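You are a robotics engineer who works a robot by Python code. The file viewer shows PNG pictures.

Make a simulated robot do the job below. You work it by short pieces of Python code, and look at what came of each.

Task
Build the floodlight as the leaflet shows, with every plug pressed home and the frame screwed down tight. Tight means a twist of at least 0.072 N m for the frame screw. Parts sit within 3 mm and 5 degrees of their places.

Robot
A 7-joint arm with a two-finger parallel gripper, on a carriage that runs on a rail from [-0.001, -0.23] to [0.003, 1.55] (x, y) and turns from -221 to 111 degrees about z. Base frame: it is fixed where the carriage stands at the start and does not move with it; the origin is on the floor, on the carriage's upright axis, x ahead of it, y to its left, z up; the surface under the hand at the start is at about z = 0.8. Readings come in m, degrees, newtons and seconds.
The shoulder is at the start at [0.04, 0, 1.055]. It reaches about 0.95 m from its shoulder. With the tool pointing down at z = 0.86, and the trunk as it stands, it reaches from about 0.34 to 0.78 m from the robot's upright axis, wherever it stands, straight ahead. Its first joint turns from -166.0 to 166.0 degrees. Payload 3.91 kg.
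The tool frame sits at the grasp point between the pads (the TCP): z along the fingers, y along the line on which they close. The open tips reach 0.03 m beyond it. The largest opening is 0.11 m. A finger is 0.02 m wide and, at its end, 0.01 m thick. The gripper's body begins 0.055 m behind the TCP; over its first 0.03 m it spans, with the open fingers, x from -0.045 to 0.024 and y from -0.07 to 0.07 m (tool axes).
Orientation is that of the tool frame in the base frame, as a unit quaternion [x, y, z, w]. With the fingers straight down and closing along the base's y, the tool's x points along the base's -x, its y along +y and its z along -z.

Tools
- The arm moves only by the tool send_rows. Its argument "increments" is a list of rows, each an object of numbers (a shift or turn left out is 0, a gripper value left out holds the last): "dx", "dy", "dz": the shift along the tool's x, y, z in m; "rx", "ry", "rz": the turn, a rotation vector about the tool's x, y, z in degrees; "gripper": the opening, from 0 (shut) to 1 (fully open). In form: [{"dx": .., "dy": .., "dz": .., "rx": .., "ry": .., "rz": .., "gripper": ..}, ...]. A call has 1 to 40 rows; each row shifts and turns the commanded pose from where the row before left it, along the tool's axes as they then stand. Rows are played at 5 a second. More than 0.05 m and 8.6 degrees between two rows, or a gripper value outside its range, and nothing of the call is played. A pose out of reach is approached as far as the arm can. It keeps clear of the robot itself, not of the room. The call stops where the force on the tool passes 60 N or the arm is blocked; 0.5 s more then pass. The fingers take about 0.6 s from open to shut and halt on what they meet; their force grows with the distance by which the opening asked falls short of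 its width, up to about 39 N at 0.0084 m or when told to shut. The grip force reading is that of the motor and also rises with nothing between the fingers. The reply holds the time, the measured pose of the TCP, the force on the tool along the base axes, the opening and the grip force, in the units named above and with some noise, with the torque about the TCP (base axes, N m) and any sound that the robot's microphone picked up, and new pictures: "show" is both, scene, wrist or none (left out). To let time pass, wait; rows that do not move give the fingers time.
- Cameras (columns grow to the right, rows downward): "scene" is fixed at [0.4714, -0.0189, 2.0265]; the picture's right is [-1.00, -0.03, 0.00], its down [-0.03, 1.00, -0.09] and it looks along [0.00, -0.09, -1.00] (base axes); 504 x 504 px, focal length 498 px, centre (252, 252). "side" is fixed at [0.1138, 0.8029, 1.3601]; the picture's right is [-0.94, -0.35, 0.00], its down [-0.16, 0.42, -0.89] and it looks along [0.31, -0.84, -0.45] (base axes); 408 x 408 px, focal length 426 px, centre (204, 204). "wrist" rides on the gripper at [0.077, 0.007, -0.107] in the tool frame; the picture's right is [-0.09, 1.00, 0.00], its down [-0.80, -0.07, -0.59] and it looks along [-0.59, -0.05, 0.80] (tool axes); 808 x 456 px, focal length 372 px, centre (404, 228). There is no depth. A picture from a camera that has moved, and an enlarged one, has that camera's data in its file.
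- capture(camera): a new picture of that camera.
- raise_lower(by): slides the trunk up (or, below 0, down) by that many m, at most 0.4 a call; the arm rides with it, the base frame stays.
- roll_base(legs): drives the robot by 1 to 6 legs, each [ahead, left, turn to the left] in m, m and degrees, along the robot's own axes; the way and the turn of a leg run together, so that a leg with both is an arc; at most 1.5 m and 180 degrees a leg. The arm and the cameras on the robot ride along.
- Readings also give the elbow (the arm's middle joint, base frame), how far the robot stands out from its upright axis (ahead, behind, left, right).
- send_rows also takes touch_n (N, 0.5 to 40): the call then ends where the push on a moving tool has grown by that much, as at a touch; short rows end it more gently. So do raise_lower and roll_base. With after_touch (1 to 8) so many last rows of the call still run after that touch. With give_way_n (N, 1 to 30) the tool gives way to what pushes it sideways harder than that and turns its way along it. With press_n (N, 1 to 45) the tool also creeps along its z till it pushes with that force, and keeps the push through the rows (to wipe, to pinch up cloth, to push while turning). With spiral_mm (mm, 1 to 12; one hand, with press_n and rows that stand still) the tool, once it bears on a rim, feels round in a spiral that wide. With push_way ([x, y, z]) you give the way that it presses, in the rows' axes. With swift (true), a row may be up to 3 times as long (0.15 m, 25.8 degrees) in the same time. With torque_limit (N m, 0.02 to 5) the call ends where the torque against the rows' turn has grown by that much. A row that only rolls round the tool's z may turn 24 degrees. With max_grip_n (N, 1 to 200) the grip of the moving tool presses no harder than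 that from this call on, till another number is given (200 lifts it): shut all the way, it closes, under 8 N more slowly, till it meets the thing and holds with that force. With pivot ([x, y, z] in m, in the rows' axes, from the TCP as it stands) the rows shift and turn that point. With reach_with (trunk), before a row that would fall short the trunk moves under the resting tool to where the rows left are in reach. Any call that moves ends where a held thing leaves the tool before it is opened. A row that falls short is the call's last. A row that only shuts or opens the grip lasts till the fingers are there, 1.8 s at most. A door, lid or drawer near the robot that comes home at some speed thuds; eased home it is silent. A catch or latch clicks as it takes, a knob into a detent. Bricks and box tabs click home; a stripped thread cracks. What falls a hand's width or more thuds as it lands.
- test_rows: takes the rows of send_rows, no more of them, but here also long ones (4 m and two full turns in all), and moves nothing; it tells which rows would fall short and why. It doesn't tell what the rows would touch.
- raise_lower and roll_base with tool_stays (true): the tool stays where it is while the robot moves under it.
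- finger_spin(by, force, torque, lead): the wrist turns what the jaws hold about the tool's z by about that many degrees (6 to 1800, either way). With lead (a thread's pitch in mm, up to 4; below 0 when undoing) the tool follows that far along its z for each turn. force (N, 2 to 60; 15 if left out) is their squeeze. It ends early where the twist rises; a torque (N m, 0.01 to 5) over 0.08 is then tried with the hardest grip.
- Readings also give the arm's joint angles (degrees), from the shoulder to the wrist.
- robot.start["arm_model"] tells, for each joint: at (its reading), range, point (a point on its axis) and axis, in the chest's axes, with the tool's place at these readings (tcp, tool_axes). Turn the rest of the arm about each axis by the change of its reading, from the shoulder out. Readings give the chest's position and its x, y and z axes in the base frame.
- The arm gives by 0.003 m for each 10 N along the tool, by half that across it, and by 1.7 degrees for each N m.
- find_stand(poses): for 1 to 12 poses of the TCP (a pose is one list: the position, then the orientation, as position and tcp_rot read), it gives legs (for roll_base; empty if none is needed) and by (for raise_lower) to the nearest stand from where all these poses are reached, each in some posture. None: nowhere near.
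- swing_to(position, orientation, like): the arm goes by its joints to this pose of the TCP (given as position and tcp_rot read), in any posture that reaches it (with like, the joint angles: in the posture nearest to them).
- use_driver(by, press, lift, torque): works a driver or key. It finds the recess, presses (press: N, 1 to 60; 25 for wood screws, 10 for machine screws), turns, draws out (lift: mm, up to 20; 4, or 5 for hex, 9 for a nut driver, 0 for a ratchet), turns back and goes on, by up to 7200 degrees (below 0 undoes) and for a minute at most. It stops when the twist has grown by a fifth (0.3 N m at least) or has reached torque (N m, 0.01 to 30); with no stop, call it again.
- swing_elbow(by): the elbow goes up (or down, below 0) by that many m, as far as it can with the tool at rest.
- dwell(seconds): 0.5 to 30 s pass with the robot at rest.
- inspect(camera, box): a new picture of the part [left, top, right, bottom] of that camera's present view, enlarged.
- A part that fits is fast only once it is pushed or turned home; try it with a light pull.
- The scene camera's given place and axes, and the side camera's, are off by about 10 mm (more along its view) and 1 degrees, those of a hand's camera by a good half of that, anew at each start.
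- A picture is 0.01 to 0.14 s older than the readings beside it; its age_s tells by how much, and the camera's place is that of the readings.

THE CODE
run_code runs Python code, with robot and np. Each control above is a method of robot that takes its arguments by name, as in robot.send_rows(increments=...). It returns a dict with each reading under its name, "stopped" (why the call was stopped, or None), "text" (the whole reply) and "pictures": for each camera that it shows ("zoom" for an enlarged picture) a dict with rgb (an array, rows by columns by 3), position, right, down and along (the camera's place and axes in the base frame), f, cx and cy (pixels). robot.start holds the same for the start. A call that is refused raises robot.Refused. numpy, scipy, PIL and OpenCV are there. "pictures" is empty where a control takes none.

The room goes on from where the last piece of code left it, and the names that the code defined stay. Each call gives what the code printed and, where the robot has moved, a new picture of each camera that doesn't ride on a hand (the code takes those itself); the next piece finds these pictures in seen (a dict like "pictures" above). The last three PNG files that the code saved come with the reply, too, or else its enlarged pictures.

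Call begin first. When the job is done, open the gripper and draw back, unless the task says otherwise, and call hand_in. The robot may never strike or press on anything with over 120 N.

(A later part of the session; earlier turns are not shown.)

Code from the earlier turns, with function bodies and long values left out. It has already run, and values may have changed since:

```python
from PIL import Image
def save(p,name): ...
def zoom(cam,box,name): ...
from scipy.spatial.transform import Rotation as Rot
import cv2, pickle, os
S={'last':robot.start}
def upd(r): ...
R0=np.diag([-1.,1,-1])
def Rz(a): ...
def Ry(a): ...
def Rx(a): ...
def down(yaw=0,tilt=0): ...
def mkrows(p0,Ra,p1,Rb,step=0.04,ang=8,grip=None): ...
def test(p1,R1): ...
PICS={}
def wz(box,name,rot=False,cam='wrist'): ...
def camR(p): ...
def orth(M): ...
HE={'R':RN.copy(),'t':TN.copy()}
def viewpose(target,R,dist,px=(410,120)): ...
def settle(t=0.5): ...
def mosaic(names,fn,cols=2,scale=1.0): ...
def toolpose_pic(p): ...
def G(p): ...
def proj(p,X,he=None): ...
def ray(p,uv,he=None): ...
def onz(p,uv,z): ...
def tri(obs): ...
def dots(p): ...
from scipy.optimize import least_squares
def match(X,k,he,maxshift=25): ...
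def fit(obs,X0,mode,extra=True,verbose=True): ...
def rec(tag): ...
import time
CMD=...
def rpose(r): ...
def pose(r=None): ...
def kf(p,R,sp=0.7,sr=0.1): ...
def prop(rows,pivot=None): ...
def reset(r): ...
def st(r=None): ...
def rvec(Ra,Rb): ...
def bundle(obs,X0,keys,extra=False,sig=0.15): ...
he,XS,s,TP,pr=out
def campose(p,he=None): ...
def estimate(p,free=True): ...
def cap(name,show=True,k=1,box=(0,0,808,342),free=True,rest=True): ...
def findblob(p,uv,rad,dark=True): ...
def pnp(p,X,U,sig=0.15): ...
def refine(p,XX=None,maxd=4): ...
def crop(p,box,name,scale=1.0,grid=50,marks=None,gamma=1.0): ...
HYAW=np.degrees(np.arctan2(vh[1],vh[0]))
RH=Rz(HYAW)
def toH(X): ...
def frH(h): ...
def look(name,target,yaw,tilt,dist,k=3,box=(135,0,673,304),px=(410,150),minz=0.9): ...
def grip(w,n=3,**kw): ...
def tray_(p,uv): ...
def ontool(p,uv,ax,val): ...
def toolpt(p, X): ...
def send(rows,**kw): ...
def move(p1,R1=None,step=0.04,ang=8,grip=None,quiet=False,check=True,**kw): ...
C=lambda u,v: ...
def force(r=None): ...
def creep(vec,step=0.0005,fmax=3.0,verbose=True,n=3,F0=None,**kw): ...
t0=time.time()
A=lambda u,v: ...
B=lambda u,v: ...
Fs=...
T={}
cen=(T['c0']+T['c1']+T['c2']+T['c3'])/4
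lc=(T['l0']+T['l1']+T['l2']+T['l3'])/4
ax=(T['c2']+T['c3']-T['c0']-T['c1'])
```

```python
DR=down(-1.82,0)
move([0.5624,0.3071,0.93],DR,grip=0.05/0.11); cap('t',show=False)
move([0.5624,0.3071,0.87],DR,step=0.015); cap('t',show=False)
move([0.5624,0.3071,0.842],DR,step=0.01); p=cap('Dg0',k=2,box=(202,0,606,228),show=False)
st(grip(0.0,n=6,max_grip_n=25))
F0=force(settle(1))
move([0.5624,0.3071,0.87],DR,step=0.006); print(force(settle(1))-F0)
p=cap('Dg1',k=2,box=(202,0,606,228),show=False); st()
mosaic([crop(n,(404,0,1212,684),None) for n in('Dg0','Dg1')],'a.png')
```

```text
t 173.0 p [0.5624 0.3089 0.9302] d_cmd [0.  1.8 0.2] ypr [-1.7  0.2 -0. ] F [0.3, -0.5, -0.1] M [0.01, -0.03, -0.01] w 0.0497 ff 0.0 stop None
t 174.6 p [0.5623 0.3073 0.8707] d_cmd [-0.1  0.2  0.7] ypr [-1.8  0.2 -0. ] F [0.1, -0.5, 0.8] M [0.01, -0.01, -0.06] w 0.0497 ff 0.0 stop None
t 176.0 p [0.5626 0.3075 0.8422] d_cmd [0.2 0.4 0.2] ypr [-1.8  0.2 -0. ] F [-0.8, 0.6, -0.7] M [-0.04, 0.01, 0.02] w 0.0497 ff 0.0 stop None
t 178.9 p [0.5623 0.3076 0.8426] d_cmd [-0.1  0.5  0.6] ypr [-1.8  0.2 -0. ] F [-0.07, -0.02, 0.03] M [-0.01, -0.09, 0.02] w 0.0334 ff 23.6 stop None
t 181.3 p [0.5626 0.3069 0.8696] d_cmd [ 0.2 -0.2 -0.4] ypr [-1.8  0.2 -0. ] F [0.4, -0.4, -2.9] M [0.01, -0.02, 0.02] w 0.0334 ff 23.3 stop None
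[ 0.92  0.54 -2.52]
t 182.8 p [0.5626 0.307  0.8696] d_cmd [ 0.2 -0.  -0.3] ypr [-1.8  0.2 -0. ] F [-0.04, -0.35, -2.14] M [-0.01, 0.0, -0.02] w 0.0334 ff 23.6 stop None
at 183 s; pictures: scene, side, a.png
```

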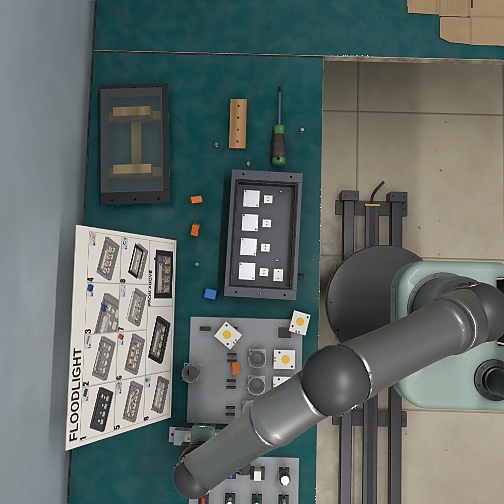

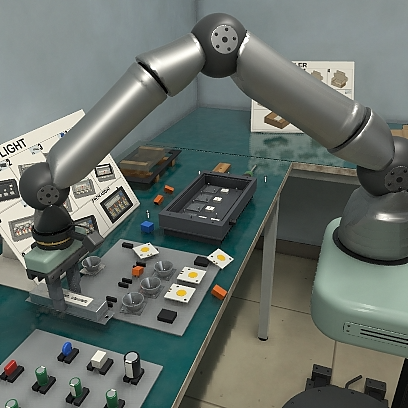

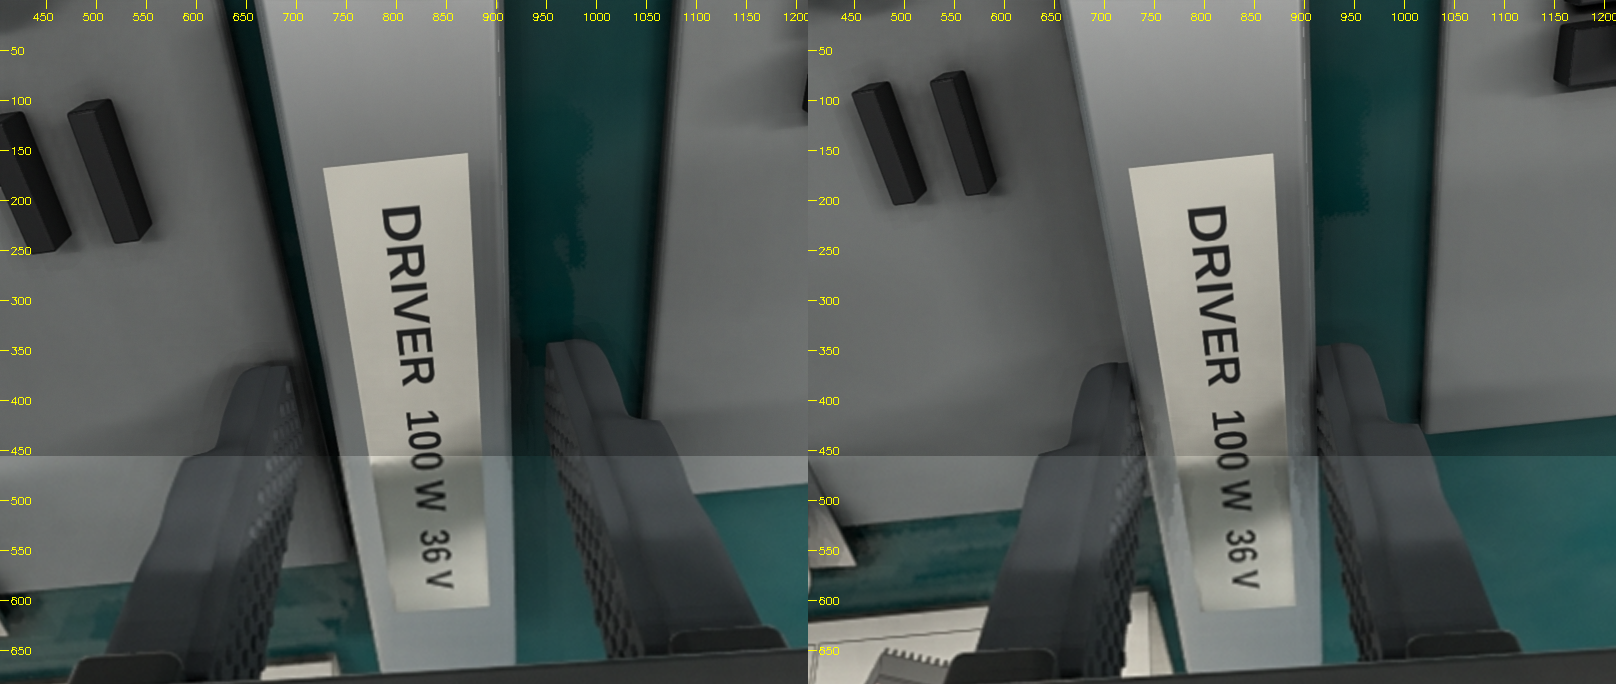

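```python
L=np.array([ontool('Dg1',uv,2,0.0165) for uv in((724.5,168),(869.5,153.5),(892,605),(797,610.5))]); print(L,L.mean(0))
d=L[0]+L[1]-L[2]-L[3]; print(np.degrees(np.arctan2(d[1],d[0])))
move([0.53,0.30,0.96],DR,step=0.02)
RP=down(HYAW+90,0)
move([0.45,0.05,0.97],down(45,0),step=0.03,ang=5)
move(frH([-29.25,-24.0,930]),RP,step=0.03,ang=5)
p=cap('Dp0',k=2,box=(202,0,606,342),show=False); refine(p)
crop(p,(404,0,1212,684),'a')
print(S['last']['joint angles'])
```

```text
[[ 50.1866 -11.0722  16.5   ]
 [ 50.1269  10.9877  16.5   ]
 [-49.7943  11.1868  16.5   ]
 [-49.5349 -10.7759  16.5   ]] [ 0.2461  0.0816 16.5   ]
-0.14215914542962085
t 184.2 p [0.5289 0.3003 0.9588] d_cmd [-1.1  0.3 -1.2] ypr [-1.8  0.2 -0. ] F [0.3, -0.2, -2.3] M [-0.01, 0.01, 0.0] w 0.0334 ff 23.6 stop None
t 186.6 p [0.4492 0.0513 0.9692] d_cmd [-0.8  1.3 -0.8] ypr [44.7  0.2  0.2] F [-0.5, 0.5, -1.8] M [0.0, -0.01, 0.05] w 0.0334 ff 23.6 stop None
t 188.8 p [ 0.4085 -0.1839  0.9307] d_cmd [0.2 1.9 0.7] ypr [87.6 -0.2  0. ] F [-1.3, -0.6, -2.5] M [0.0, 0.01, 0.01] w 0.0334 ff 23.2 stop None
pnp n 2 shift [-2.1  -0.04 -0.08] [-0.    0.03 -0.  ] px 0.03
[66.7, 27.2, 47.3, 123.1, -30.2, 41.8, -86.9]
at 189 s; pictures: scene, side, a.png
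```

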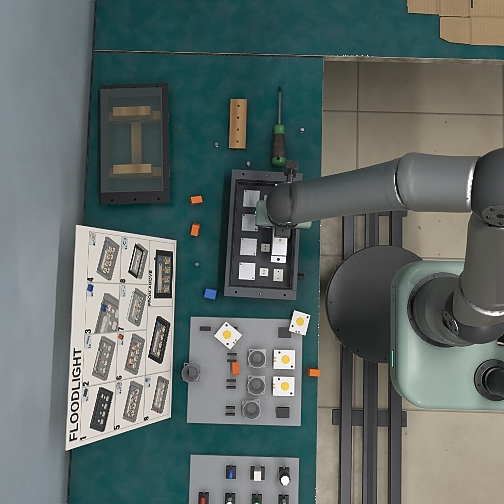

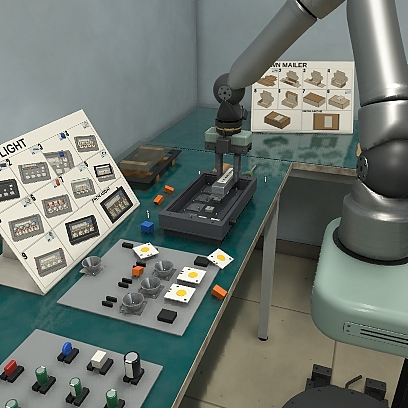

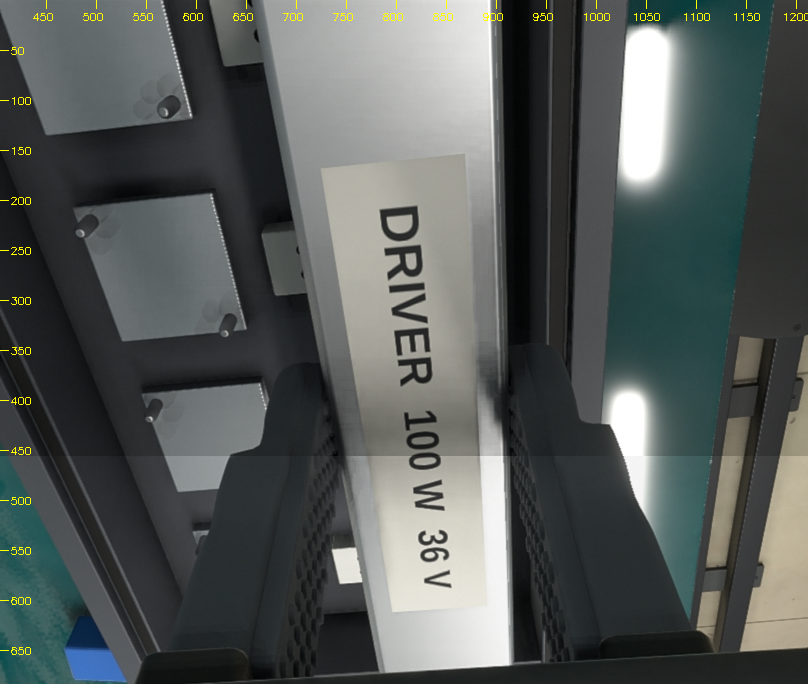

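```python
from scipy.ndimage import map_coordinates, gaussian_filter
def chan(p,mode='gray'):
    p=G(p); key='ch_'+mode
    if key not in p:
        im=np.asarray(p['rgb']).astype(np.float32)
        g={'gray':lambda:im.mean(2),'orange':lambda:im[...,0]-im[...,2],'blue':lambda:im[...,2]-(im[...,0]+im[...,1])/2,'min':lambda:im.min(2)}[mode]()
        p[key]=gaussian_filter(g,0.8)
    return p[key]
def rect(c,a,b,n=8,inset=0.1,R=np.eye(3)):
    """points on a rectangle (half sizes a,b) and their outward normals"""
    P=[];N=[]
    for s in np.linspace(-1+inset,1-inset,n):
        P+=[[a,s*b,0],[-a,s*b,0],[s*a,b,0],[s*a,-b,0]];N+=[[1,0,0],[-1,0,0],[0,1,0],[0,-1,0]]
    return np.array(c)+np.array(P,float)@R.T,np.array(N,float)@R.T
def circ(c,r,n=24,R=np.eye(3),inward=False):
    a=np.linspace(0,2*np.pi,n,endpoint=False); N=np.stack([np.cos(a),np.sin(a),0*a],1)@R.T
    return np.array(c)+r*N,(-N if inward else N)
def cat(*ms): return tuple(np.vstack(z) for z in zip(*ms))
def fingermask(p):
    p=G(p)
    if 'fm' in p: return p['fm']
    h,w=np.asarray(p['rgb']).shape[:2]; m=np.zeros((h,w),np.uint8); o=p.get('w',0.11)*500
    def box(x,y,z):
        X=np.array([[a,b,c] for a in x for b in y for c in z])/1000; v=(X-HE['t'])@HE['R']
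        U=np.stack([p['cx']+p['f']*v[:,0]/v[:,2],p['cy']+p['f']*v[:,1]/v[:,2]],1)
        cv2.fillConvexPoly(m,cv2.convexHull(U.astype(np.int32)),1)
    for s in(1,-1):
        box((-10.5,11),(s*(o-0.3),s*(o+10.5)),(0,30.3)); box((-10.5,11),(s*(o-0.3),s*(o+14.5)),(-55,1.5))
    k=p.get('k',1); cv2.fillConvexPoly(m,(np.array([[0,355],[808,310],[808,456],[0,456]])*k).astype(np.int32),1)
    p['fm']=m; return m
def findedges(p,P,N,win,mode='gray',thr=6,sign=1,mask=None):
    p=G(p); g=chan(p,mode); U=proj(p,P)
    c,_=campose(p)
    # image normal of the edge: edge tangent is square to N and to the face normal, taken from three close points
    U2=proj(p,P+N*1e-4); n=U2-U; n/=np.linalg.norm(n,axis=1)[:,None]
    ts=np.arange(-win,win+.01,0.5); S_=U[:,None]+ts[None,:,None]*n[:,None]
    prof=map_coordinates(g,[S_[...,1]-.5,S_[...,0]-.5],order=1,mode='nearest')
    gr=-(prof[:,2:]-prof[:,:-2])*sign if sign else np.abs(prof[:,2:]-prof[:,:-2])
    j=gr.argmax(1); ok=(j>0)&(j<gr.shape[1]-1)&(gr.max(1)>thr); j=np.clip(j,1,gr.shape[1]-2); i=np.arange(len(j))
    a,b,c_=gr[i,j-1],gr[i,j],gr[i,j+1]; t=ts[j+1]+0.5*0.5*(a-c_)/np.minimum(a-2*b+c_,-1e-6)
    E=U+t[:,None]*n; h,w=g.shape
    ok&=(E[:,0]>2)&(E[:,0]<w-3)&(E[:,1]>2)&(E[:,1]<h-3)
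    fm=fingermask(p) if mask is None else (fingermask(p)|mask)
    for Q in (E,U): 
        Ui=np.clip(Q.astype(int),0,[w-1,h-1]); ok&=fm[Ui[:,1],Ui[:,0]]==0
    return E,n,ok
def edgefit(pics,model,x0,sig,wins=(10,5,3),mode='gray',thr=6,sign=1,setter=None,masks=None,verbose=True):
    x0=np.array(x0,float); x=x0.copy(); sig=np.array(sig,float); pics=[G(p) for p in pics]
    for win in wins:
        if setter: setter(x)
        P,N=model(x); ob=[findedges(p,P,N,win,mode,thr,sign,None if masks is None else masks[i]) for i,p in enumerate(pics)]
        def f(d):
            xx=x+d*sig
            if setter: setter(xx)
            P,N=model(xx); r=[(((proj(p,P)-E)*n).sum(1))[ok]/0.7 for p,(E,n,ok) in zip(pics,ob)]
            return np.r_[np.concatenate(r),(xx-x0)/sig*2]
        s=least_squares(f,np.zeros(len(x)),loss='cauchy',f_scale=max(1.0,win/3),diff_step=None); r=f(s.x)[:-len(x)]*0.7; x=x+s.x*sig
    if setter: setter(x)
    if verbose: print('edgefit n',len(r),'of',len(P)*len(pics),'inl',int((np.abs(r)<1).sum()),'med|r|',np.round(np.median(np.abs(r)),2),'x',np.round(x,3))
    S['edges']=ob
    return x
def showedges(p,model_pts,name,box=None,scale=1.5,ob=None,gamma=1.0):
    p=G(p); U=proj(p,model_pts)
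    if box is None: box=(max(0,U[:,0].min()-40),max(0,U[:,1].min()-40),U[:,0].max()+40,U[:,1].max()+40)
    box=[int(b) for b in box]; c=crop(p,box,None,scale,grid=50,gamma=gamma).copy()
    for u in (U-[max(box[0],0),max(box[1],0)])*scale-0.5: cv2.circle(c,(int(u[0]*16),int(u[1]*16)),16,(255,0,0),-1,cv2.LINE_AA,4)
    if name: Image.fromarray(c).save(name+'.png')
    return c
UI=np.array([-87.23,-29.09,29.09,87.24])
def pads(x): return cat(*[rect(frH([x[0],u+x[1],x[2]]),x[3]/2000,x[4]/2000,R=RH) for u in UI])
PADX=edgefit(['H1','H2','H3'],pads,[40,0,832.1,38,40],[1,1,1,1,1],wins=(6,3,3))
def camfit(p,P,N,wins=(6,3,3),mask=None,**kw):
    p=G(p); tp0,tR0=p.setdefault('est0',p['est'])
    def setter(x): p['est']=(tp0+x[:3]/1000,Rot.from_rotvec(np.radians(x[3:])).as_matrix()@tR0)
    return edgefit([p],lambda x:(P,N),np.zeros(6),[0.5]*3+[0.08]*3,wins,setter=setter,masks=None if mask is None else [mask],**kw)
camfit('Dp0',*pads(PADX))
print(toH(PICS['Dp0']['est'][0]),toH(CMD['p']))
showedges('Dp0',pads(PADX)[0],'a',box=(404,0,900,600));
```

```text
edgefit n 360 of 384 inl 355 med|r| 0.32 x [ 40.094   0.082 832.573  37.616  39.598]
edgefit n 71 of 128 inl 62 med|r| 0.33 x [-0.663 -0.082 -1.186  0.238  0.013 -0.009]
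[-29.9639 -23.6077 929.2774] [-29.2623 -23.886  930.1061]
at 189 s; pictures: a.png
```

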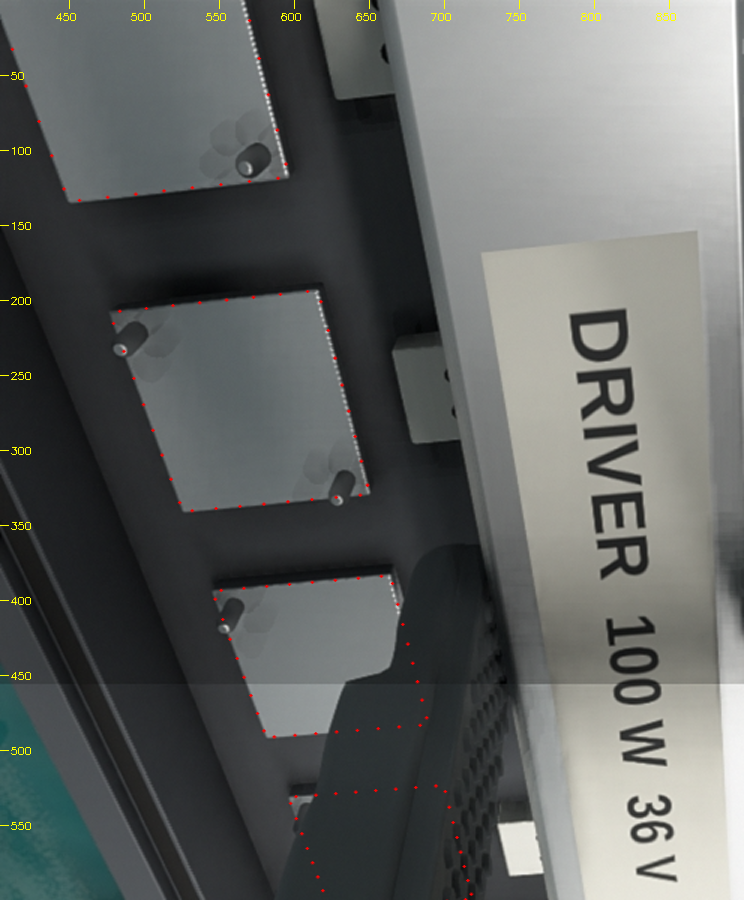

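```python
move(frH([-29.0,-23.8,884]),RP,step=0.01)
p=cap('Dp1',k=2,box=(202,0,606,228),show=False); camfit(p,*pads(PADX)); print(toH(p['est'][0]),toH(CMD['p']),np.degrees(rvec(p['est'][1],RP)))
showedges('Dp1',pads(PADX)[0],'a',box=(300,0,1212,684),scale=1);
```

```text
t 190.6 p [ 0.4084 -0.1857  0.884 ] d_cmd [-0.2 -0.   0. ] ypr [87.7  0.   0. ] F [0.0, 0.7, -2.4] M [-0.01, -0.01, -0.02] w 0.0334 ff 23.4 stop None
edgefit n 70 of 128 inl 59 med|r| 0.32 x [-0.342  0.014 -0.582  0.18   0.018  0.01 ]
[-29.5814 -23.6328 883.2607] [-29.0539 -23.7628 883.9646] [ 0.2055  0.0133 -0.167 ]
at 191 s; pictures: scene, side, a.png
```

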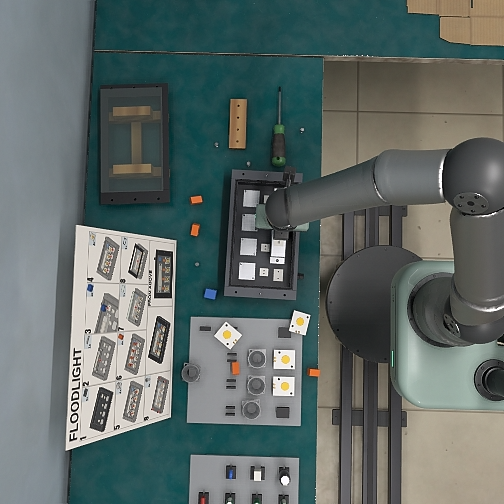

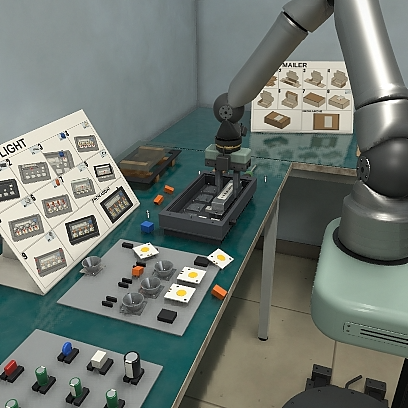

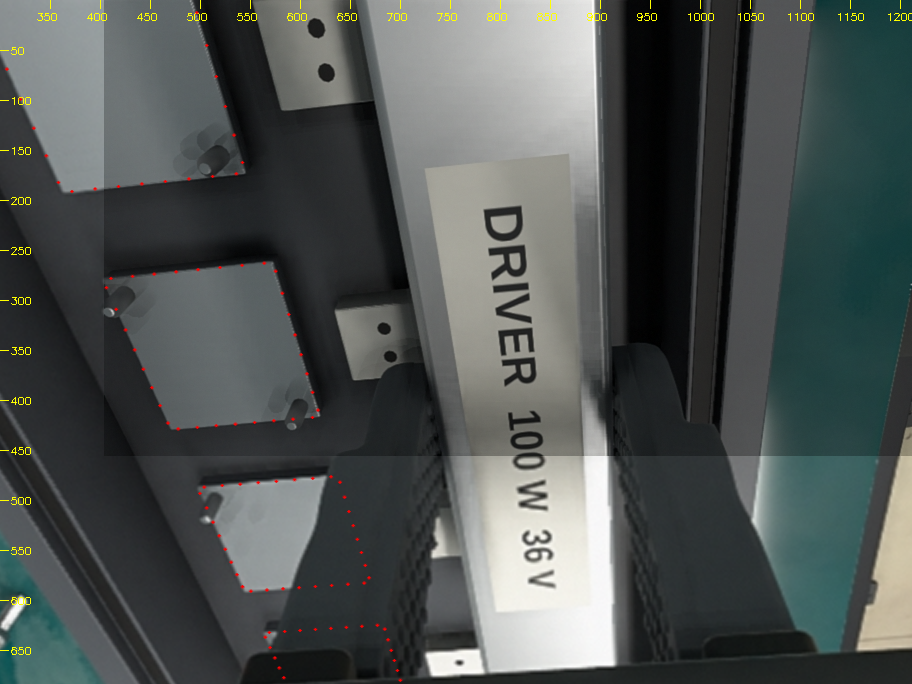

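```python
move(frH([-28.8,-23.9,884]),down(HYAW+90.1,0),quiet=True)
hit,out=creep([0,0,-0.016],0.001,3.5); st()
```

```text
cmd [ 408.8 -185.8  880. ] read [ 406.9 -185.6  880.5] F [ 0.7 -0.4 -0. ] M [0.02, 0.03, 0.02] w 0.0334 
  cmd [ 408.8 -185.8  877. ] read [ 408.6 -185.2  877.6] F [ 0.3 -1.  -0.4] M [-0.05, -0.02, 0.01] w 0.0334 
  cmd [ 408.8 -185.8  869. ] read [ 407.8 -185.5  869.4] F [0.6 0.  1.6] M [-0.12, -0.02, 0.02] w 0.0334 
  cmd [ 408.8 -185.8  868. ] read [ 407.8 -185.5  869.4] F [ 0.  -0.1  5.6] M [0.16, -0.05, 0.15] w 0.0334 
t 207.0 p [ 0.4078 -0.1855  0.8694] d_cmd [-1.   0.3  1.4] ypr [88.1  0.   0. ] F [-0.28, 0.03, 3.42] M [0.16, -0.05, 0.15] w 0.0334 ff 23.4 stop None
at 207 s; pictures: scene, side
```

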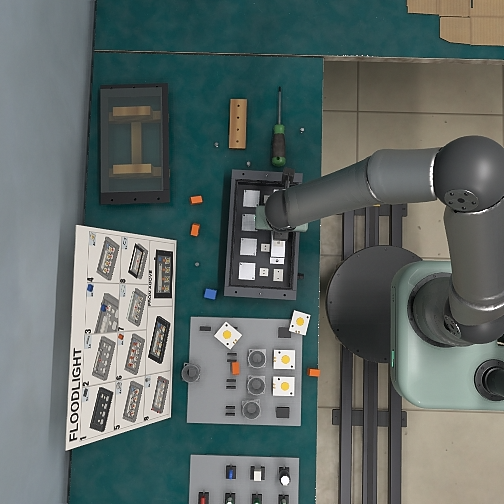

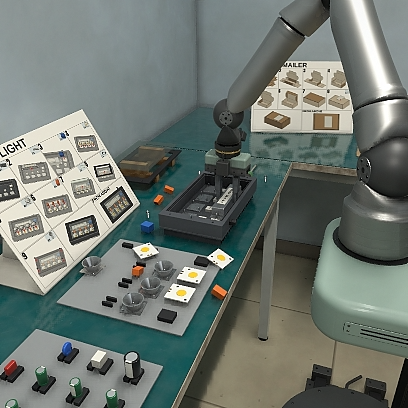

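```python
def rel(v,R=None,**kw): return move(CMD['p']+np.array(v,float),R,**kw)
rel([0,0,0.001],quiet=True)
st(grip(0.039,n=4))
rel([0,0,0.03],step=0.006); rel([0,0,0.07],step=0.02)
grip(0.11)
p=look('K1',[0.44,-0.163,0.83],0,-20,0.30,k=2,box=(0,0,808,228)); refine(p)
crop(p,(200,0,1500,600),'a');
```

```text
t 209.1 p [ 0.4078 -0.1856  0.8695] d_cmd [-1.   0.2  0.5] ypr [88.2 -0.1  0.1] F [0.4, -0.07, -0.41] M [0.01, -0.01, 0.0] w 0.0396 ff 0.1 stop None
t 210.7 p [ 0.4085 -0.1849  0.8992] d_cmd [-0.3  0.9  0.2] ypr [88.2 -0.1  0.1] F [0.0, 1.5, 0.0] M [0.01, 0.03, 0.0] w 0.0396 ff 0.1 stop None
t 211.9 p [ 0.4089 -0.1868  0.9701] d_cmd [ 0.1 -1.   1.1] ypr [88.2 -0.1  0.1] F [0.7, 0.3, -0.8] M [-0.01, 0.0, 0.01] w 0.0396 ff 0.1 stop None
K1 [ 0.457 -0.16   1.007] [39.8, 28.5, 28.4, 100.0, -17.5, 75.6, -4.5]
pnp n 10 shift [0.07 0.26 0.05] [ 0.09 -0.01 -0.01] px 0.04
at 217 s; pictures: scene, side, a.png
```

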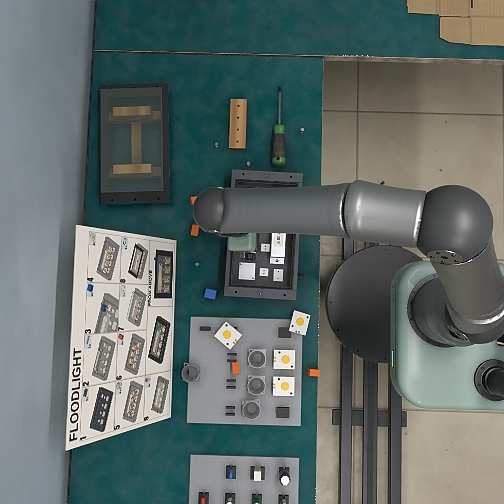

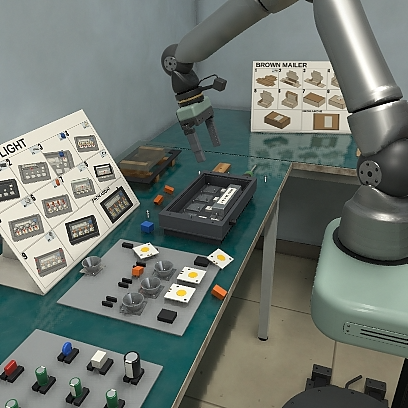

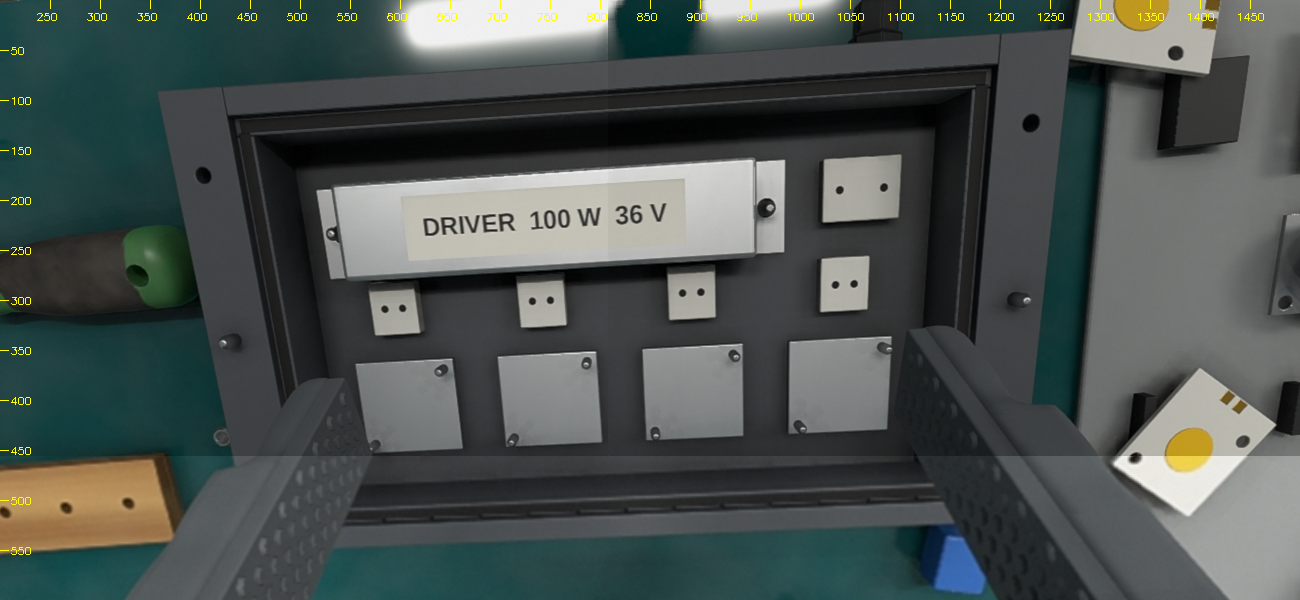

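```python
def lookat(name,target,yaw,tilt,dist,k=4,px=(410,110),minz=0.9):
    R=down(yaw,tilt); P=viewpose(target,R,dist,px); assert P[2]>minz,P
    r=move(P,R,quiet=True); w,h=808/k,456/k
    return cap(name,k=k,box=(px[0]-w/2,max(0,px[1]-h/2),px[0]+w/2,max(0,px[1]-h/2)+h),show=False)
def around(p,X,half=200,scale=1.0,name=None,grid=50,**kw):
    u=proj(p,X)[0]; x0=max(0,int(u[0]-half)); y0=max(0,int(u[1]-half)); return crop(p,(x0,y0,x0+2*half,y0+2*half),name,scale,grid=grid,**kw)
tb=[0.572,-0.02,0.815]
lookat('B1',tb,0,-20,0.24)
lookat('B2',tb,-90,15,0.26,px=(410,170))
lookat('B3',tb,80,25,0.30,px=(410,170))
mosaic([around(n,tb,200,1.3) for n in('B1','B2','B3')],'a.png',3)
```

```text
at 227 s; pictures: scene, side, a.png
```

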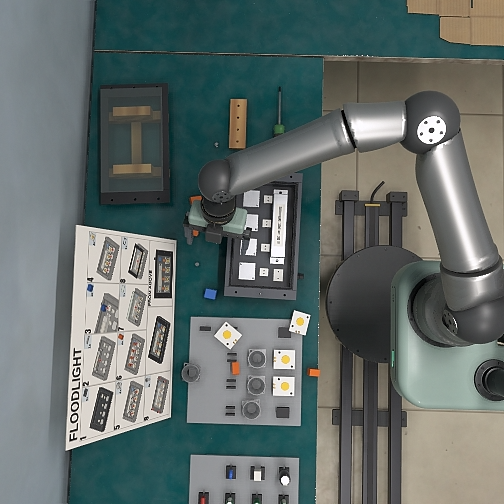

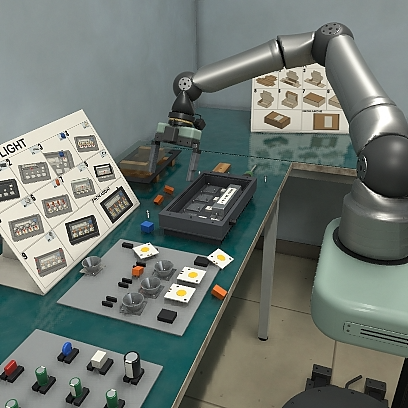

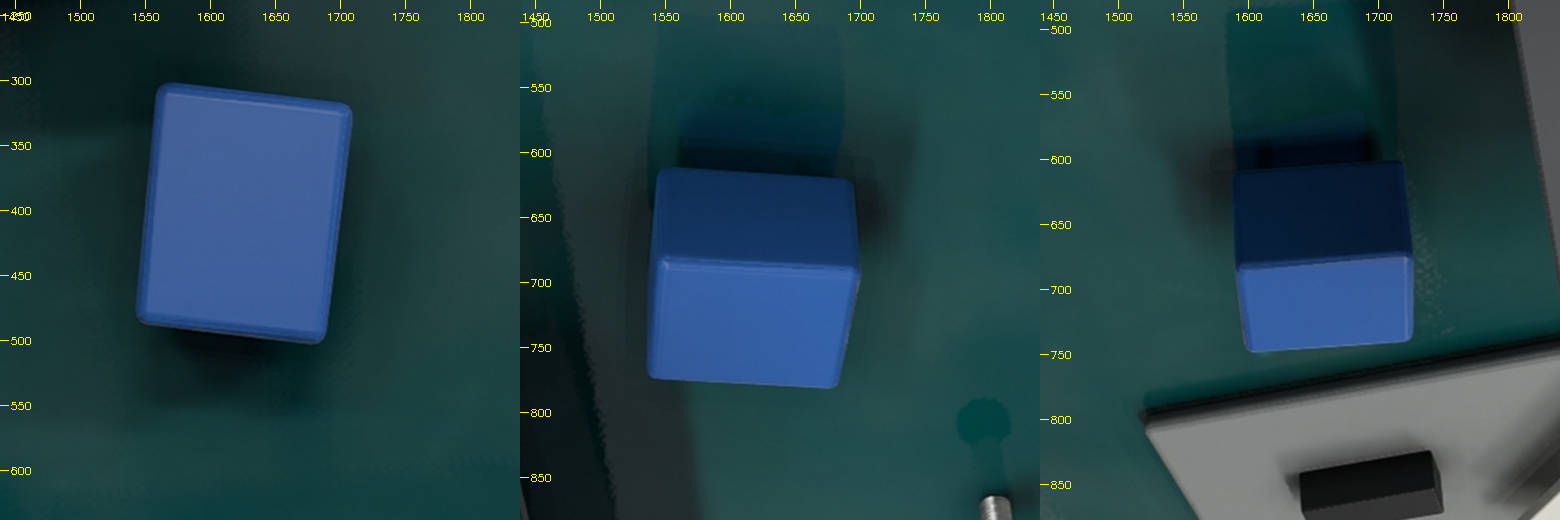

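```python
def views(names,X,half=200,scale=1.3,fn='a',cols=3,**kw):
    ims=[];S['mz']=[]
    for i,n in enumerate(names):
        Xi=X[i] if isinstance(X,list) and np.ndim(X)==2 else X
        u=proj(n,Xi)[0]; h,w=np.asarray(G(n)['rgb']).shape[:2]
        x0=int(np.clip(u[0]-half,0,w-2*half)); y0=int(np.clip(u[1]-half,0,h-2*half))
        c=crop(n,(x0,y0,x0+2*half,y0+2*half),None,scale,grid=0,**kw); ims.append(c); S['mz'].append((n,x0,y0,scale,c.shape[1],cols))
    if fn: mosaic(ims,fn+'.png',min(cols,len(ims)))
    return ims
def M(u,v):
    W=S['mz'][0][4]; cols=S['mz'][0][5]; i=int(u//W)+cols*int(v//W); n,x0,y0,sc,_,_=S['mz'][i]
    return n,(x0+(u%W)/sc,y0+(v%W)/sc)
views(['B1','B2','B3'],tb,fn=None)
# top face corners
for o in ([M(157,81),M(647,378),M(1413,254)],[M(135,322),M(838,389),M(1235,265)],[M(325,346),M(862,268),M(1246,353)],[M(354,104),M(651,256),M(1413,341)]):
    X,res=tri(o); print(np.round(X*1000,1),res)
def Rpose(x): return Rz(x[3])@Ry(x[4])@Rx(x[5])
def boxsil(p,c,R,half,rr=0.0008,n=7):
    """silhouette points (3D) and outward normals of a rounded box in picture p"""
    cam,_=campose(G(p)); half=np.array(half); cl=R.T@(cam-c); P=[];N=[]
    for a in range(3):
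        b,d=(a+1)%3,(a+2)%3
        for sb in(1,-1):
            for sd in(1,-1):
                vb=sb*cl[b]>half[b]-rr; vd=sd*cl[d]>half[d]-rr
                if vb!=vd:
                    for s in np.linspace(-0.8,0.8,n):
                        q=np.zeros(3); q[a]=s*half[a]; q[b]=sb*(half[b]-rr); q[d]=sd*(half[d]-rr)
                        e=np.zeros(3); e[a]=1; nn=np.cross(e,cl-q); nn/=np.linalg.norm(nn)
                        if nn@q<0: nn=-nn
                        P.append((a,sb,sd,s)); N.append(nn)
    return P,np.array(N)
def boxpts(ids,N,c,R,half,rr=0.0008):
    Q=[]
    for (a,sb,sd,s),nn in zip(ids,N):
        b,d=(a+1)%3,(a+2)%3; q=np.zeros(3); q[a]=s*half[a]; q[b]=sb*(half[b]-rr); q[d]=sd*(half[d]-rr); Q.append(q+rr*nn)
    return c+np.array(Q)@R.T,N@R.T
def boxfit(pics,x0,sig,mode,wins=(12,6,3),thr=3,frame=None,skip=None,verbose=True):
    """x = centre (mm), yaw,pitch,roll, sizes (mm); frame(p)-> (origin,R) if the box rides with the tool"""
    x0=np.array(x0,float);x=x0.copy();sig=np.array(sig,float)
    def W(x,p):
        c,R=x[:3]/1000,Rpose(x)
        if frame: o,Rf=frame(p); c,R=o+Rf@c,Rf@R
        return c,R,x[6:9]/2000
    for win in wins:
        ob=[]
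        for p in pics:
            ids,N=boxsil(p,*W(x,p)); P,Nw=boxpts(ids,N,*W(x,p)); E,n,ok=findedges(p,P,Nw,win,mode,thr,1)
            # true image normal from the edge's tangent
            R=W(x,p)[1]; t=proj(p,P+np.array([R[:,i[0]] for i in ids])*1e-4)-proj(p,P); t/=np.linalg.norm(t,axis=1)[:,None]
            n=np.stack([-t[:,1],t[:,0]],1)
            if skip: ok&=np.array([not skip(i) for i in ids])
            ob.append((ids,N,E,n,ok))
        def f(d):
            xx=x+d*sig; r=[(((proj(p,boxpts(ids,N,*W(xx,p))[0])-E)*n).sum(1))[ok]/0.7 for p,(ids,N,E,n,ok) in zip(pics,ob)]
            return np.r_[np.concatenate(r),(xx-x0)/sig*1.5]
        s=least_squares(f,np.zeros(9),loss='cauchy',f_scale=max(1,win/3)); r=f(s.x)[:-9]*0.7; x=x+s.x*sig
    if verbose: print('boxfit n',len(r),'inl',int((np.abs(r)<1.2).sum()),'med',np.round(np.median(np.abs(r)),2),'x',np.round(x,2))
    return x
def boxlines(c,R,half):
    L=[]
    for a in range(3):
        b,d=(a+1)%3,(a+2)%3
        for sb in(1,-1):
            for sd in(1,-1):
                q=np.zeros((2,3)); q[:,a]=[-half[a],half[a]]; q[:,b]=sb*half[b]; q[:,d]=sd*half[d]; L.append(c+q@R.T)
    return L
```

```text
[552.8 -29.6 825.2] [0.52 0.14 0.45]
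[578.  -34.9 825. ] [0.51 0.13 0.39]
[582.5 -13.3 825.1] [0.41 0.11 0.4 ]
[556.9  -8.  825.2] [0.25 0.51 0.72]
at 227 s; pictures: none, as the robot has not moved
```

```python
xb=boxfit(['B1','B2','B3'],[567.5,-21.5,816,-11.8,0,0,26,22,18],[1,1,1,2,2,2,1,1,1],'blue',wins=(6,4,3))
views(['B1','B2','B3'],tb,marks=boxlines(xb[:3]/1000,Rpose(xb),xb[6:]/2000),gamma=0.6);
```

```text
boxfit n 97 inl 85 med 0.39 x [567.7  -21.45 816.5  -11.63   0.68   0.95  25.82  21.93  18.11]
at 227 s; pictures: a.png
```

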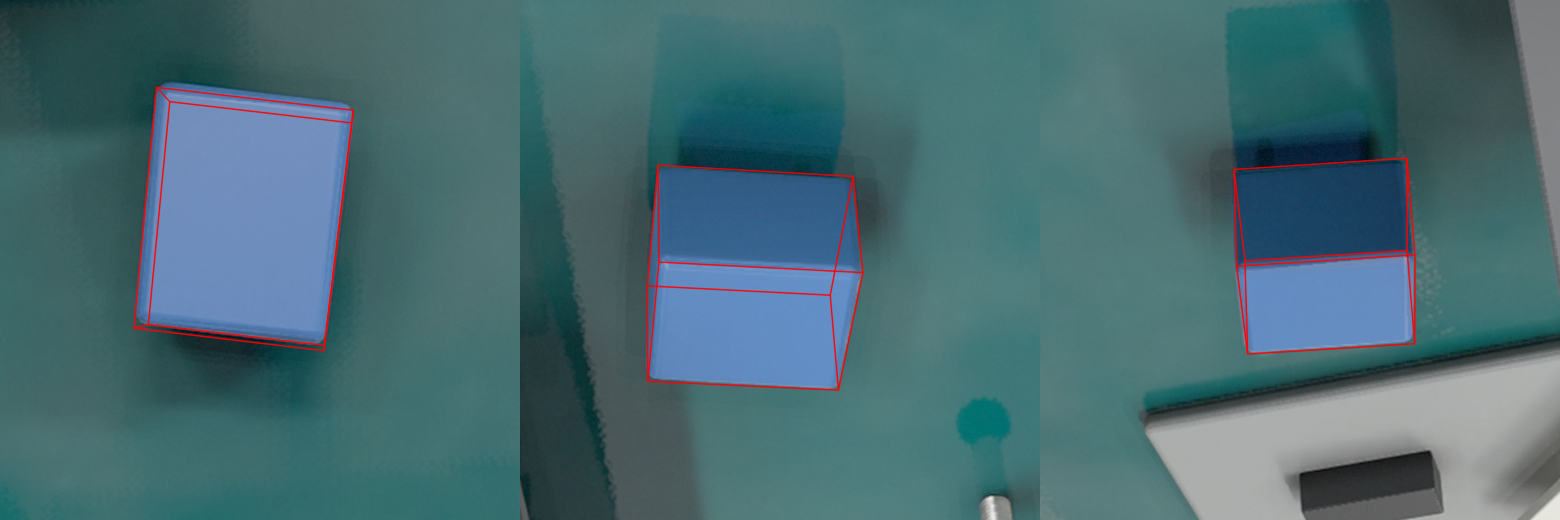

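```python
RB=down(-11.63,0); pb=np.array([0.5676,-0.02145,0.8415])
move([0.55,-0.06,0.97],down(30,0),grip=0.036/0.11)
move(pb+[0,0,0.07],RB,step=0.02); cap('t',show=False)
move(pb+[0,0,0.02],RB,step=0.012)
TOOL=lambda p:G(p)['est']
def hand(name,k=4,px=(410,170),**kw):
    w,h=808/k,456/k
    return cap(name,k=k,box=(px[0]-w/2,px[1]-h/2,px[0]+w/2,px[1]+h/2),show=False,**kw)
p=hand('Bg0',px=(410,140))
x=boxfit(['Bg0'],np.r_[xb[:2],816,xb[3],0,0,26,22,18],[1,1,0.2,1,0.1,0.1,.1,.1,.1],'blue',wins=(10,5,3))
views(['Bg0'],tb,half=260,marks=boxlines(x[:3]/1000,Rpose(x),x[6:]/2000),gamma=0.7); print(p['est'][0],CMD['p'])
```

```text
t 229.2 p [ 0.5506 -0.0592  0.9706] d_cmd [0.6 0.8 0.6] ypr [29.5  0.1 -0.2] F [-0.3, -0.4, 0.6] M [0.03, -0.04, 0.01] w 0.0569 ff 0.7 stop None
t 231.0 p [ 0.567  -0.0209  0.9119] d_cmd [-0.6  0.6  0.4] ypr [-11.7   0.1  -0.2] F [0.2, 0.1, -0.3] M [0.02, 0.0, 0.03] w 0.0358 ff 0.0 stop None
t 233.0 p [ 0.5669 -0.0209  0.8606] d_cmd [-0.7  0.6 -0.9] ypr [-11.7   0.1  -0.2] F [0.2, -1.4, 0.4] M [-0.04, -0.01, 0.03] w 0.0358 ff 0.0 stop None
boxfit n 39 inl 36 med 0.23 x [567.75 -21.34 816.02 -11.85   0.01   0.    26.03  21.96  18.03]
[ 0.5673 -0.0212  0.8612] [ 0.5675 -0.0214  0.8614]
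at 233 s; pictures: scene, side, a.png
```

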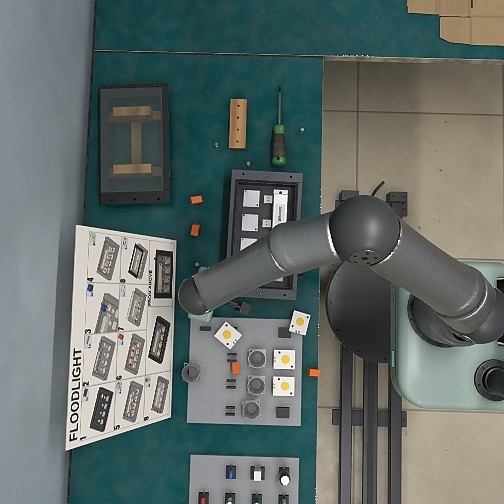

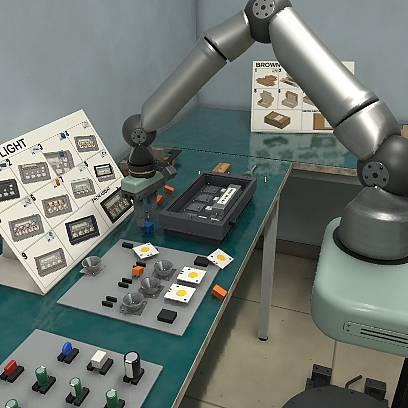

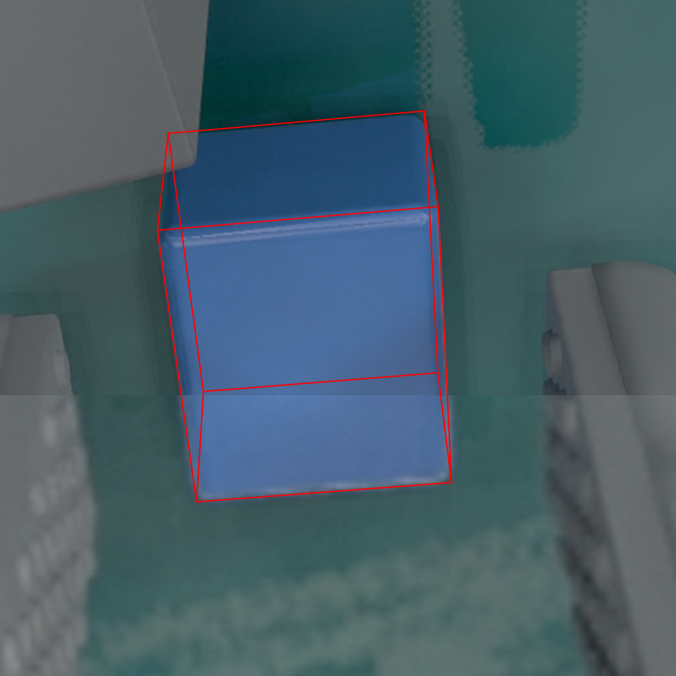

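```python
move(pb+[0.0002,0,0],RB,step=0.005)
st(grip(0.026,n=2))
st(grip(0.0,n=6,max_grip_n=39))
rel([0,0,0.02],step=0.005); rel([0,0,0.08],step=0.02)
p=hand('Bg1',px=(410,185))
def inhand(p,x0,mode,sig=(1,0.3,1,0.5,3,0.5,.05,.05,.05),show=True,wins=(12,6,3)):
    # box pose in a frame that is the base frame when the tool points down at yaw 0
    p=G(p); fr=lambda q:(G(q)['est'][0],G(q)['est'][1]@R0.T)
    x=boxfit([p],x0,sig,mode,wins=wins,frame=fr)
    o,Rf=fr(p); c=o+Rf@x[:3]/1000
    if show: views([p],c,half=220,scale=1.6,marks=boxlines(c,Rf@Rpose(x),x[6:]/2000),gamma=0.7)
    return x
xh=inhand('Bg1',[0,0,-25.5,0,0,0,26,22,18],'blue')
```

```text
t 234.6 p [ 0.5687 -0.0206  0.8415] d_cmd [0.9 0.9 0. ] ypr [-11.7  -0.   -0.2] F [0.7, -0.2, -0.1] M [0.01, -0.03, 0.02] w 0.0358 ff 0.3 stop None
t 235.6 p [ 0.5686 -0.0206  0.8415] d_cmd [0.8 0.9 0. ] ypr [-11.7  -0.   -0.2] F [-0.01, -0.09, 0.04] M [-0.01, 0.01, -0.01] w 0.0257 ff 0.2 stop None
t 237.4 p [ 0.5686 -0.0206  0.8414] d_cmd [ 0.8  0.9 -0.1] ypr [-11.7  -0.   -0.2] F [-0.16, -0.06, -0.11] M [0.0, -0.01, -0.03] w 0.0208 ff 39.0 stop None
t 238.9 p [ 0.5688 -0.0214  0.8615] d_cmd [1.  0.1 0. ] ypr [-11.6  -0.   -0.2] F [-0.2, 0.3, 0.0] M [0.02, -0.01, 0.03] w 0.0208 ff 39.5 stop None
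t 240.2 p [ 0.5685 -0.0225  0.9419] d_cmd [ 0.7 -1.   0.4] ypr [-11.7  -0.   -0.2] F [0.8, -0.6, 0.0] M [0.01, 0.05, 0.0] w 0.0208 ff 39.2 stop None
boxfit n 15 inl 13 med 0.2 x [ -0.32   0.02 -24.14  -0.02  -0.58   0.05  26.01  21.98  18.01]
at 241 s; pictures: scene, side, a.png
```

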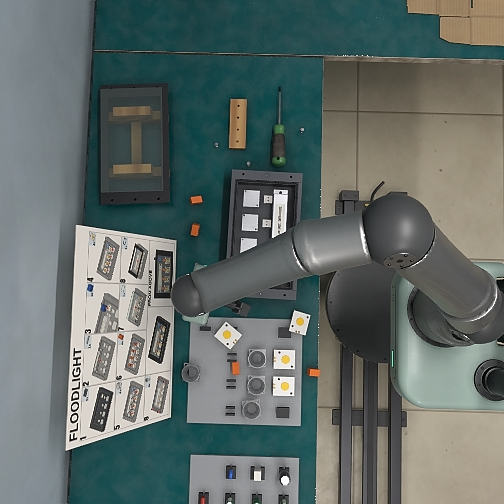

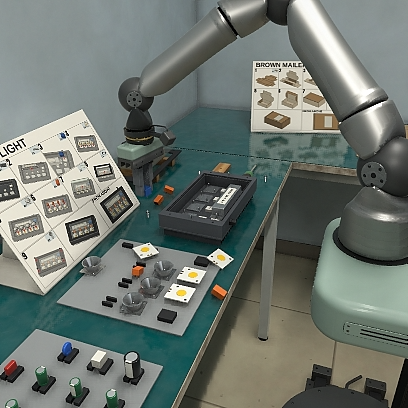

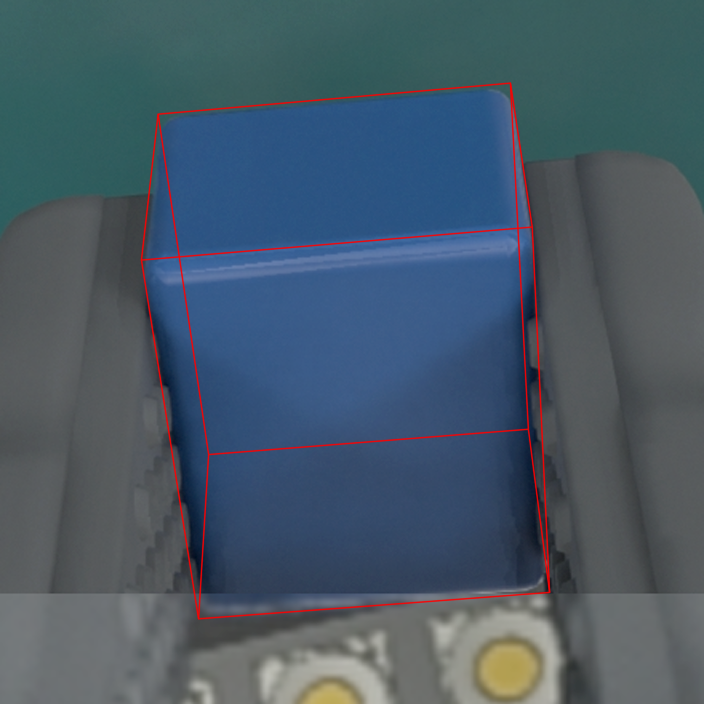

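```python
def boxpts(ids,N,c,R,half,rr=0.0012):
    Q=[]
    for (a,sb,sd,s),nn in zip(ids,N):
        b,d=(a+1)%3,(a+2)%3; q=np.zeros(3); q[a]=s*half[a]; q[b]=sb*(half[b]-rr); q[d]=sd*(half[d]-rr); Q.append(q+rr*nn)
    return c+np.array(Q)@R.T,N@R.T
xh=inhand('Bg1',[0,0,-25.4,0,0,0,26,22,18],'blue',sig=(1,0.3,.2,0.5,1,0.5,.05,.05,.05),show=False)
RP=down(HYAW-90,0)
move(frH([-34.08,92.23,950]),RP,step=0.03,ang=6)
move(frH([-34.08,92.23,890]),RP,step=0.015)
p=cap('Bp0',k=3,box=(270,0,540,304),show=False)
crop(p,(800,100,1620,800),'a',marks=[x for x in XS]);
```

```text
boxfit n 15 inl 12 med 0.11 x [ -1.11  -0.02 -22.86  -0.01  -0.05   0.04  26.01  21.99  18.01]
t 244.0 p [ 0.4081 -0.0685  0.9492] d_cmd [ 0.4  1.  -0.8] ypr [-92.1   0.1   0.1] F [0.0, -0.7, 0.3] M [0.0, 0.0, -0.02] w 0.0208 ff 38.9 stop None
t 245.2 p [ 0.4077 -0.0685  0.8904] d_cmd [0.  1.  0.4] ypr [-92.1   0.1   0.1] F [-0.3, 0.9, 0.7] M [-0.03, 0.02, -0.02] w 0.0208 ff 39.5 stop None
at 246 s; pictures: scene, side, a.png
```

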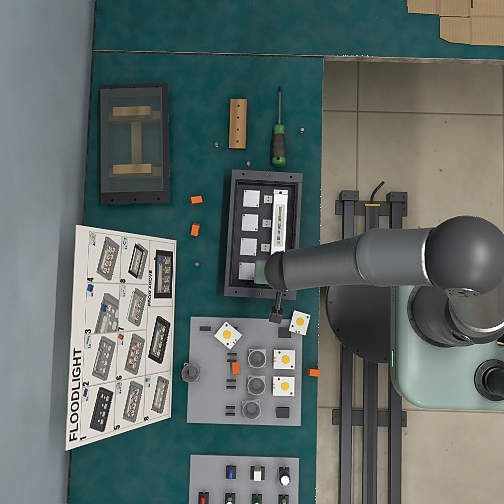

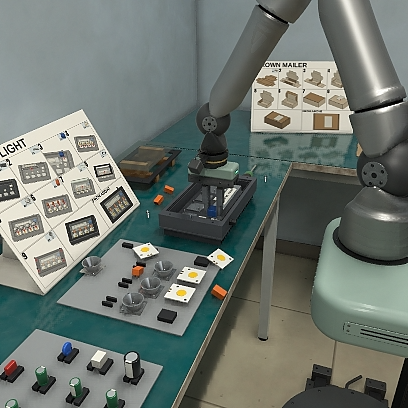

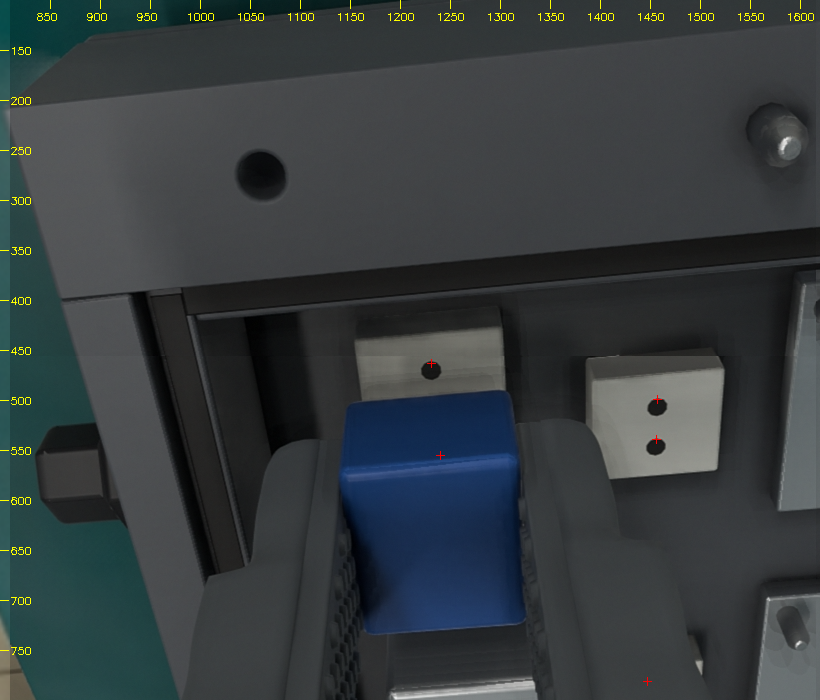

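```python
HOLES=np.array([frH([v,u,861.8]) for v in(-49.7,63.0) for u in(-138,138)])
def refine(p,idx=None,maxd=4,holes=(),quiet=False):
    p=G(p); k=p.get('k',1); p['est']=p.setdefault('est0',p['est'])
    XX=XS if idx is None else XS[list(idx)]
    P=proj(p,XX); c,_=campose(p); Xo=[];Uo=[]; fm=fingermask(p)
    for X,u in zip(XX,P):
        rad=p['f']*0.0016/np.linalg.norm(X-c); b=findblob(p,u,rad)
        if b is not None and np.linalg.norm(b-u)<maxd*k and not fm[int(b[1]),int(b[0])]: Xo.append(X);Uo.append(b)
    if len(Xo)>=1: pnp(p,Xo,Uo)
    else: print('no dots')
    if not quiet: print('   at H',np.round(toH(p['est'][0]),2),'cmd',np.round(toH(CMD['p']),2),'rot err',np.round(np.degrees(rvec(p['est'][1],CMD['R'])),2))
    return len(Xo)
refine('Bp0',[6,7,9])
print(toH(onz('Bp0',(1061,275),0.8618)))
move(frH([-34.08,92.23+0.4,881]),RP,step=0.005)
p=cap('Bp1',k=3,box=(330,100,600,252),show=False); refine(p,[6,7])
crop(p,(990,300,1800,756),'a',marks=[x for x in XS]);
```

```text
pnp n 3 shift [ 0.19  0.92 -0.56] [0.02 0.01 0.03] px 0.07
   at H [-34.27  93.47 889.59] cmd [-34.15  92.3  890.03] rot err [0.02 0.01 0.01]
[-50.2107 138.48   861.8   ]
t 246.4 p [ 0.4082 -0.0675  0.8816] d_cmd [0.5 1.6 0.6] ypr [-92.1   0.1   0.1] F [-0.5, 0.2, 0.4] M [-0.01, 0.01, -0.02] w 0.0208 ff 38.9 stop None
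pnp n 2 shift [-0.03  0.62 -0.41] [0.02 0.01 0.01] px 0.09
   at H [-34.25  93.76 880.63] cmd [-34.1   92.74 881.01] rot err [ 0.04  0.   -0.01]
at 247 s; pictures: scene, side, a.png
```

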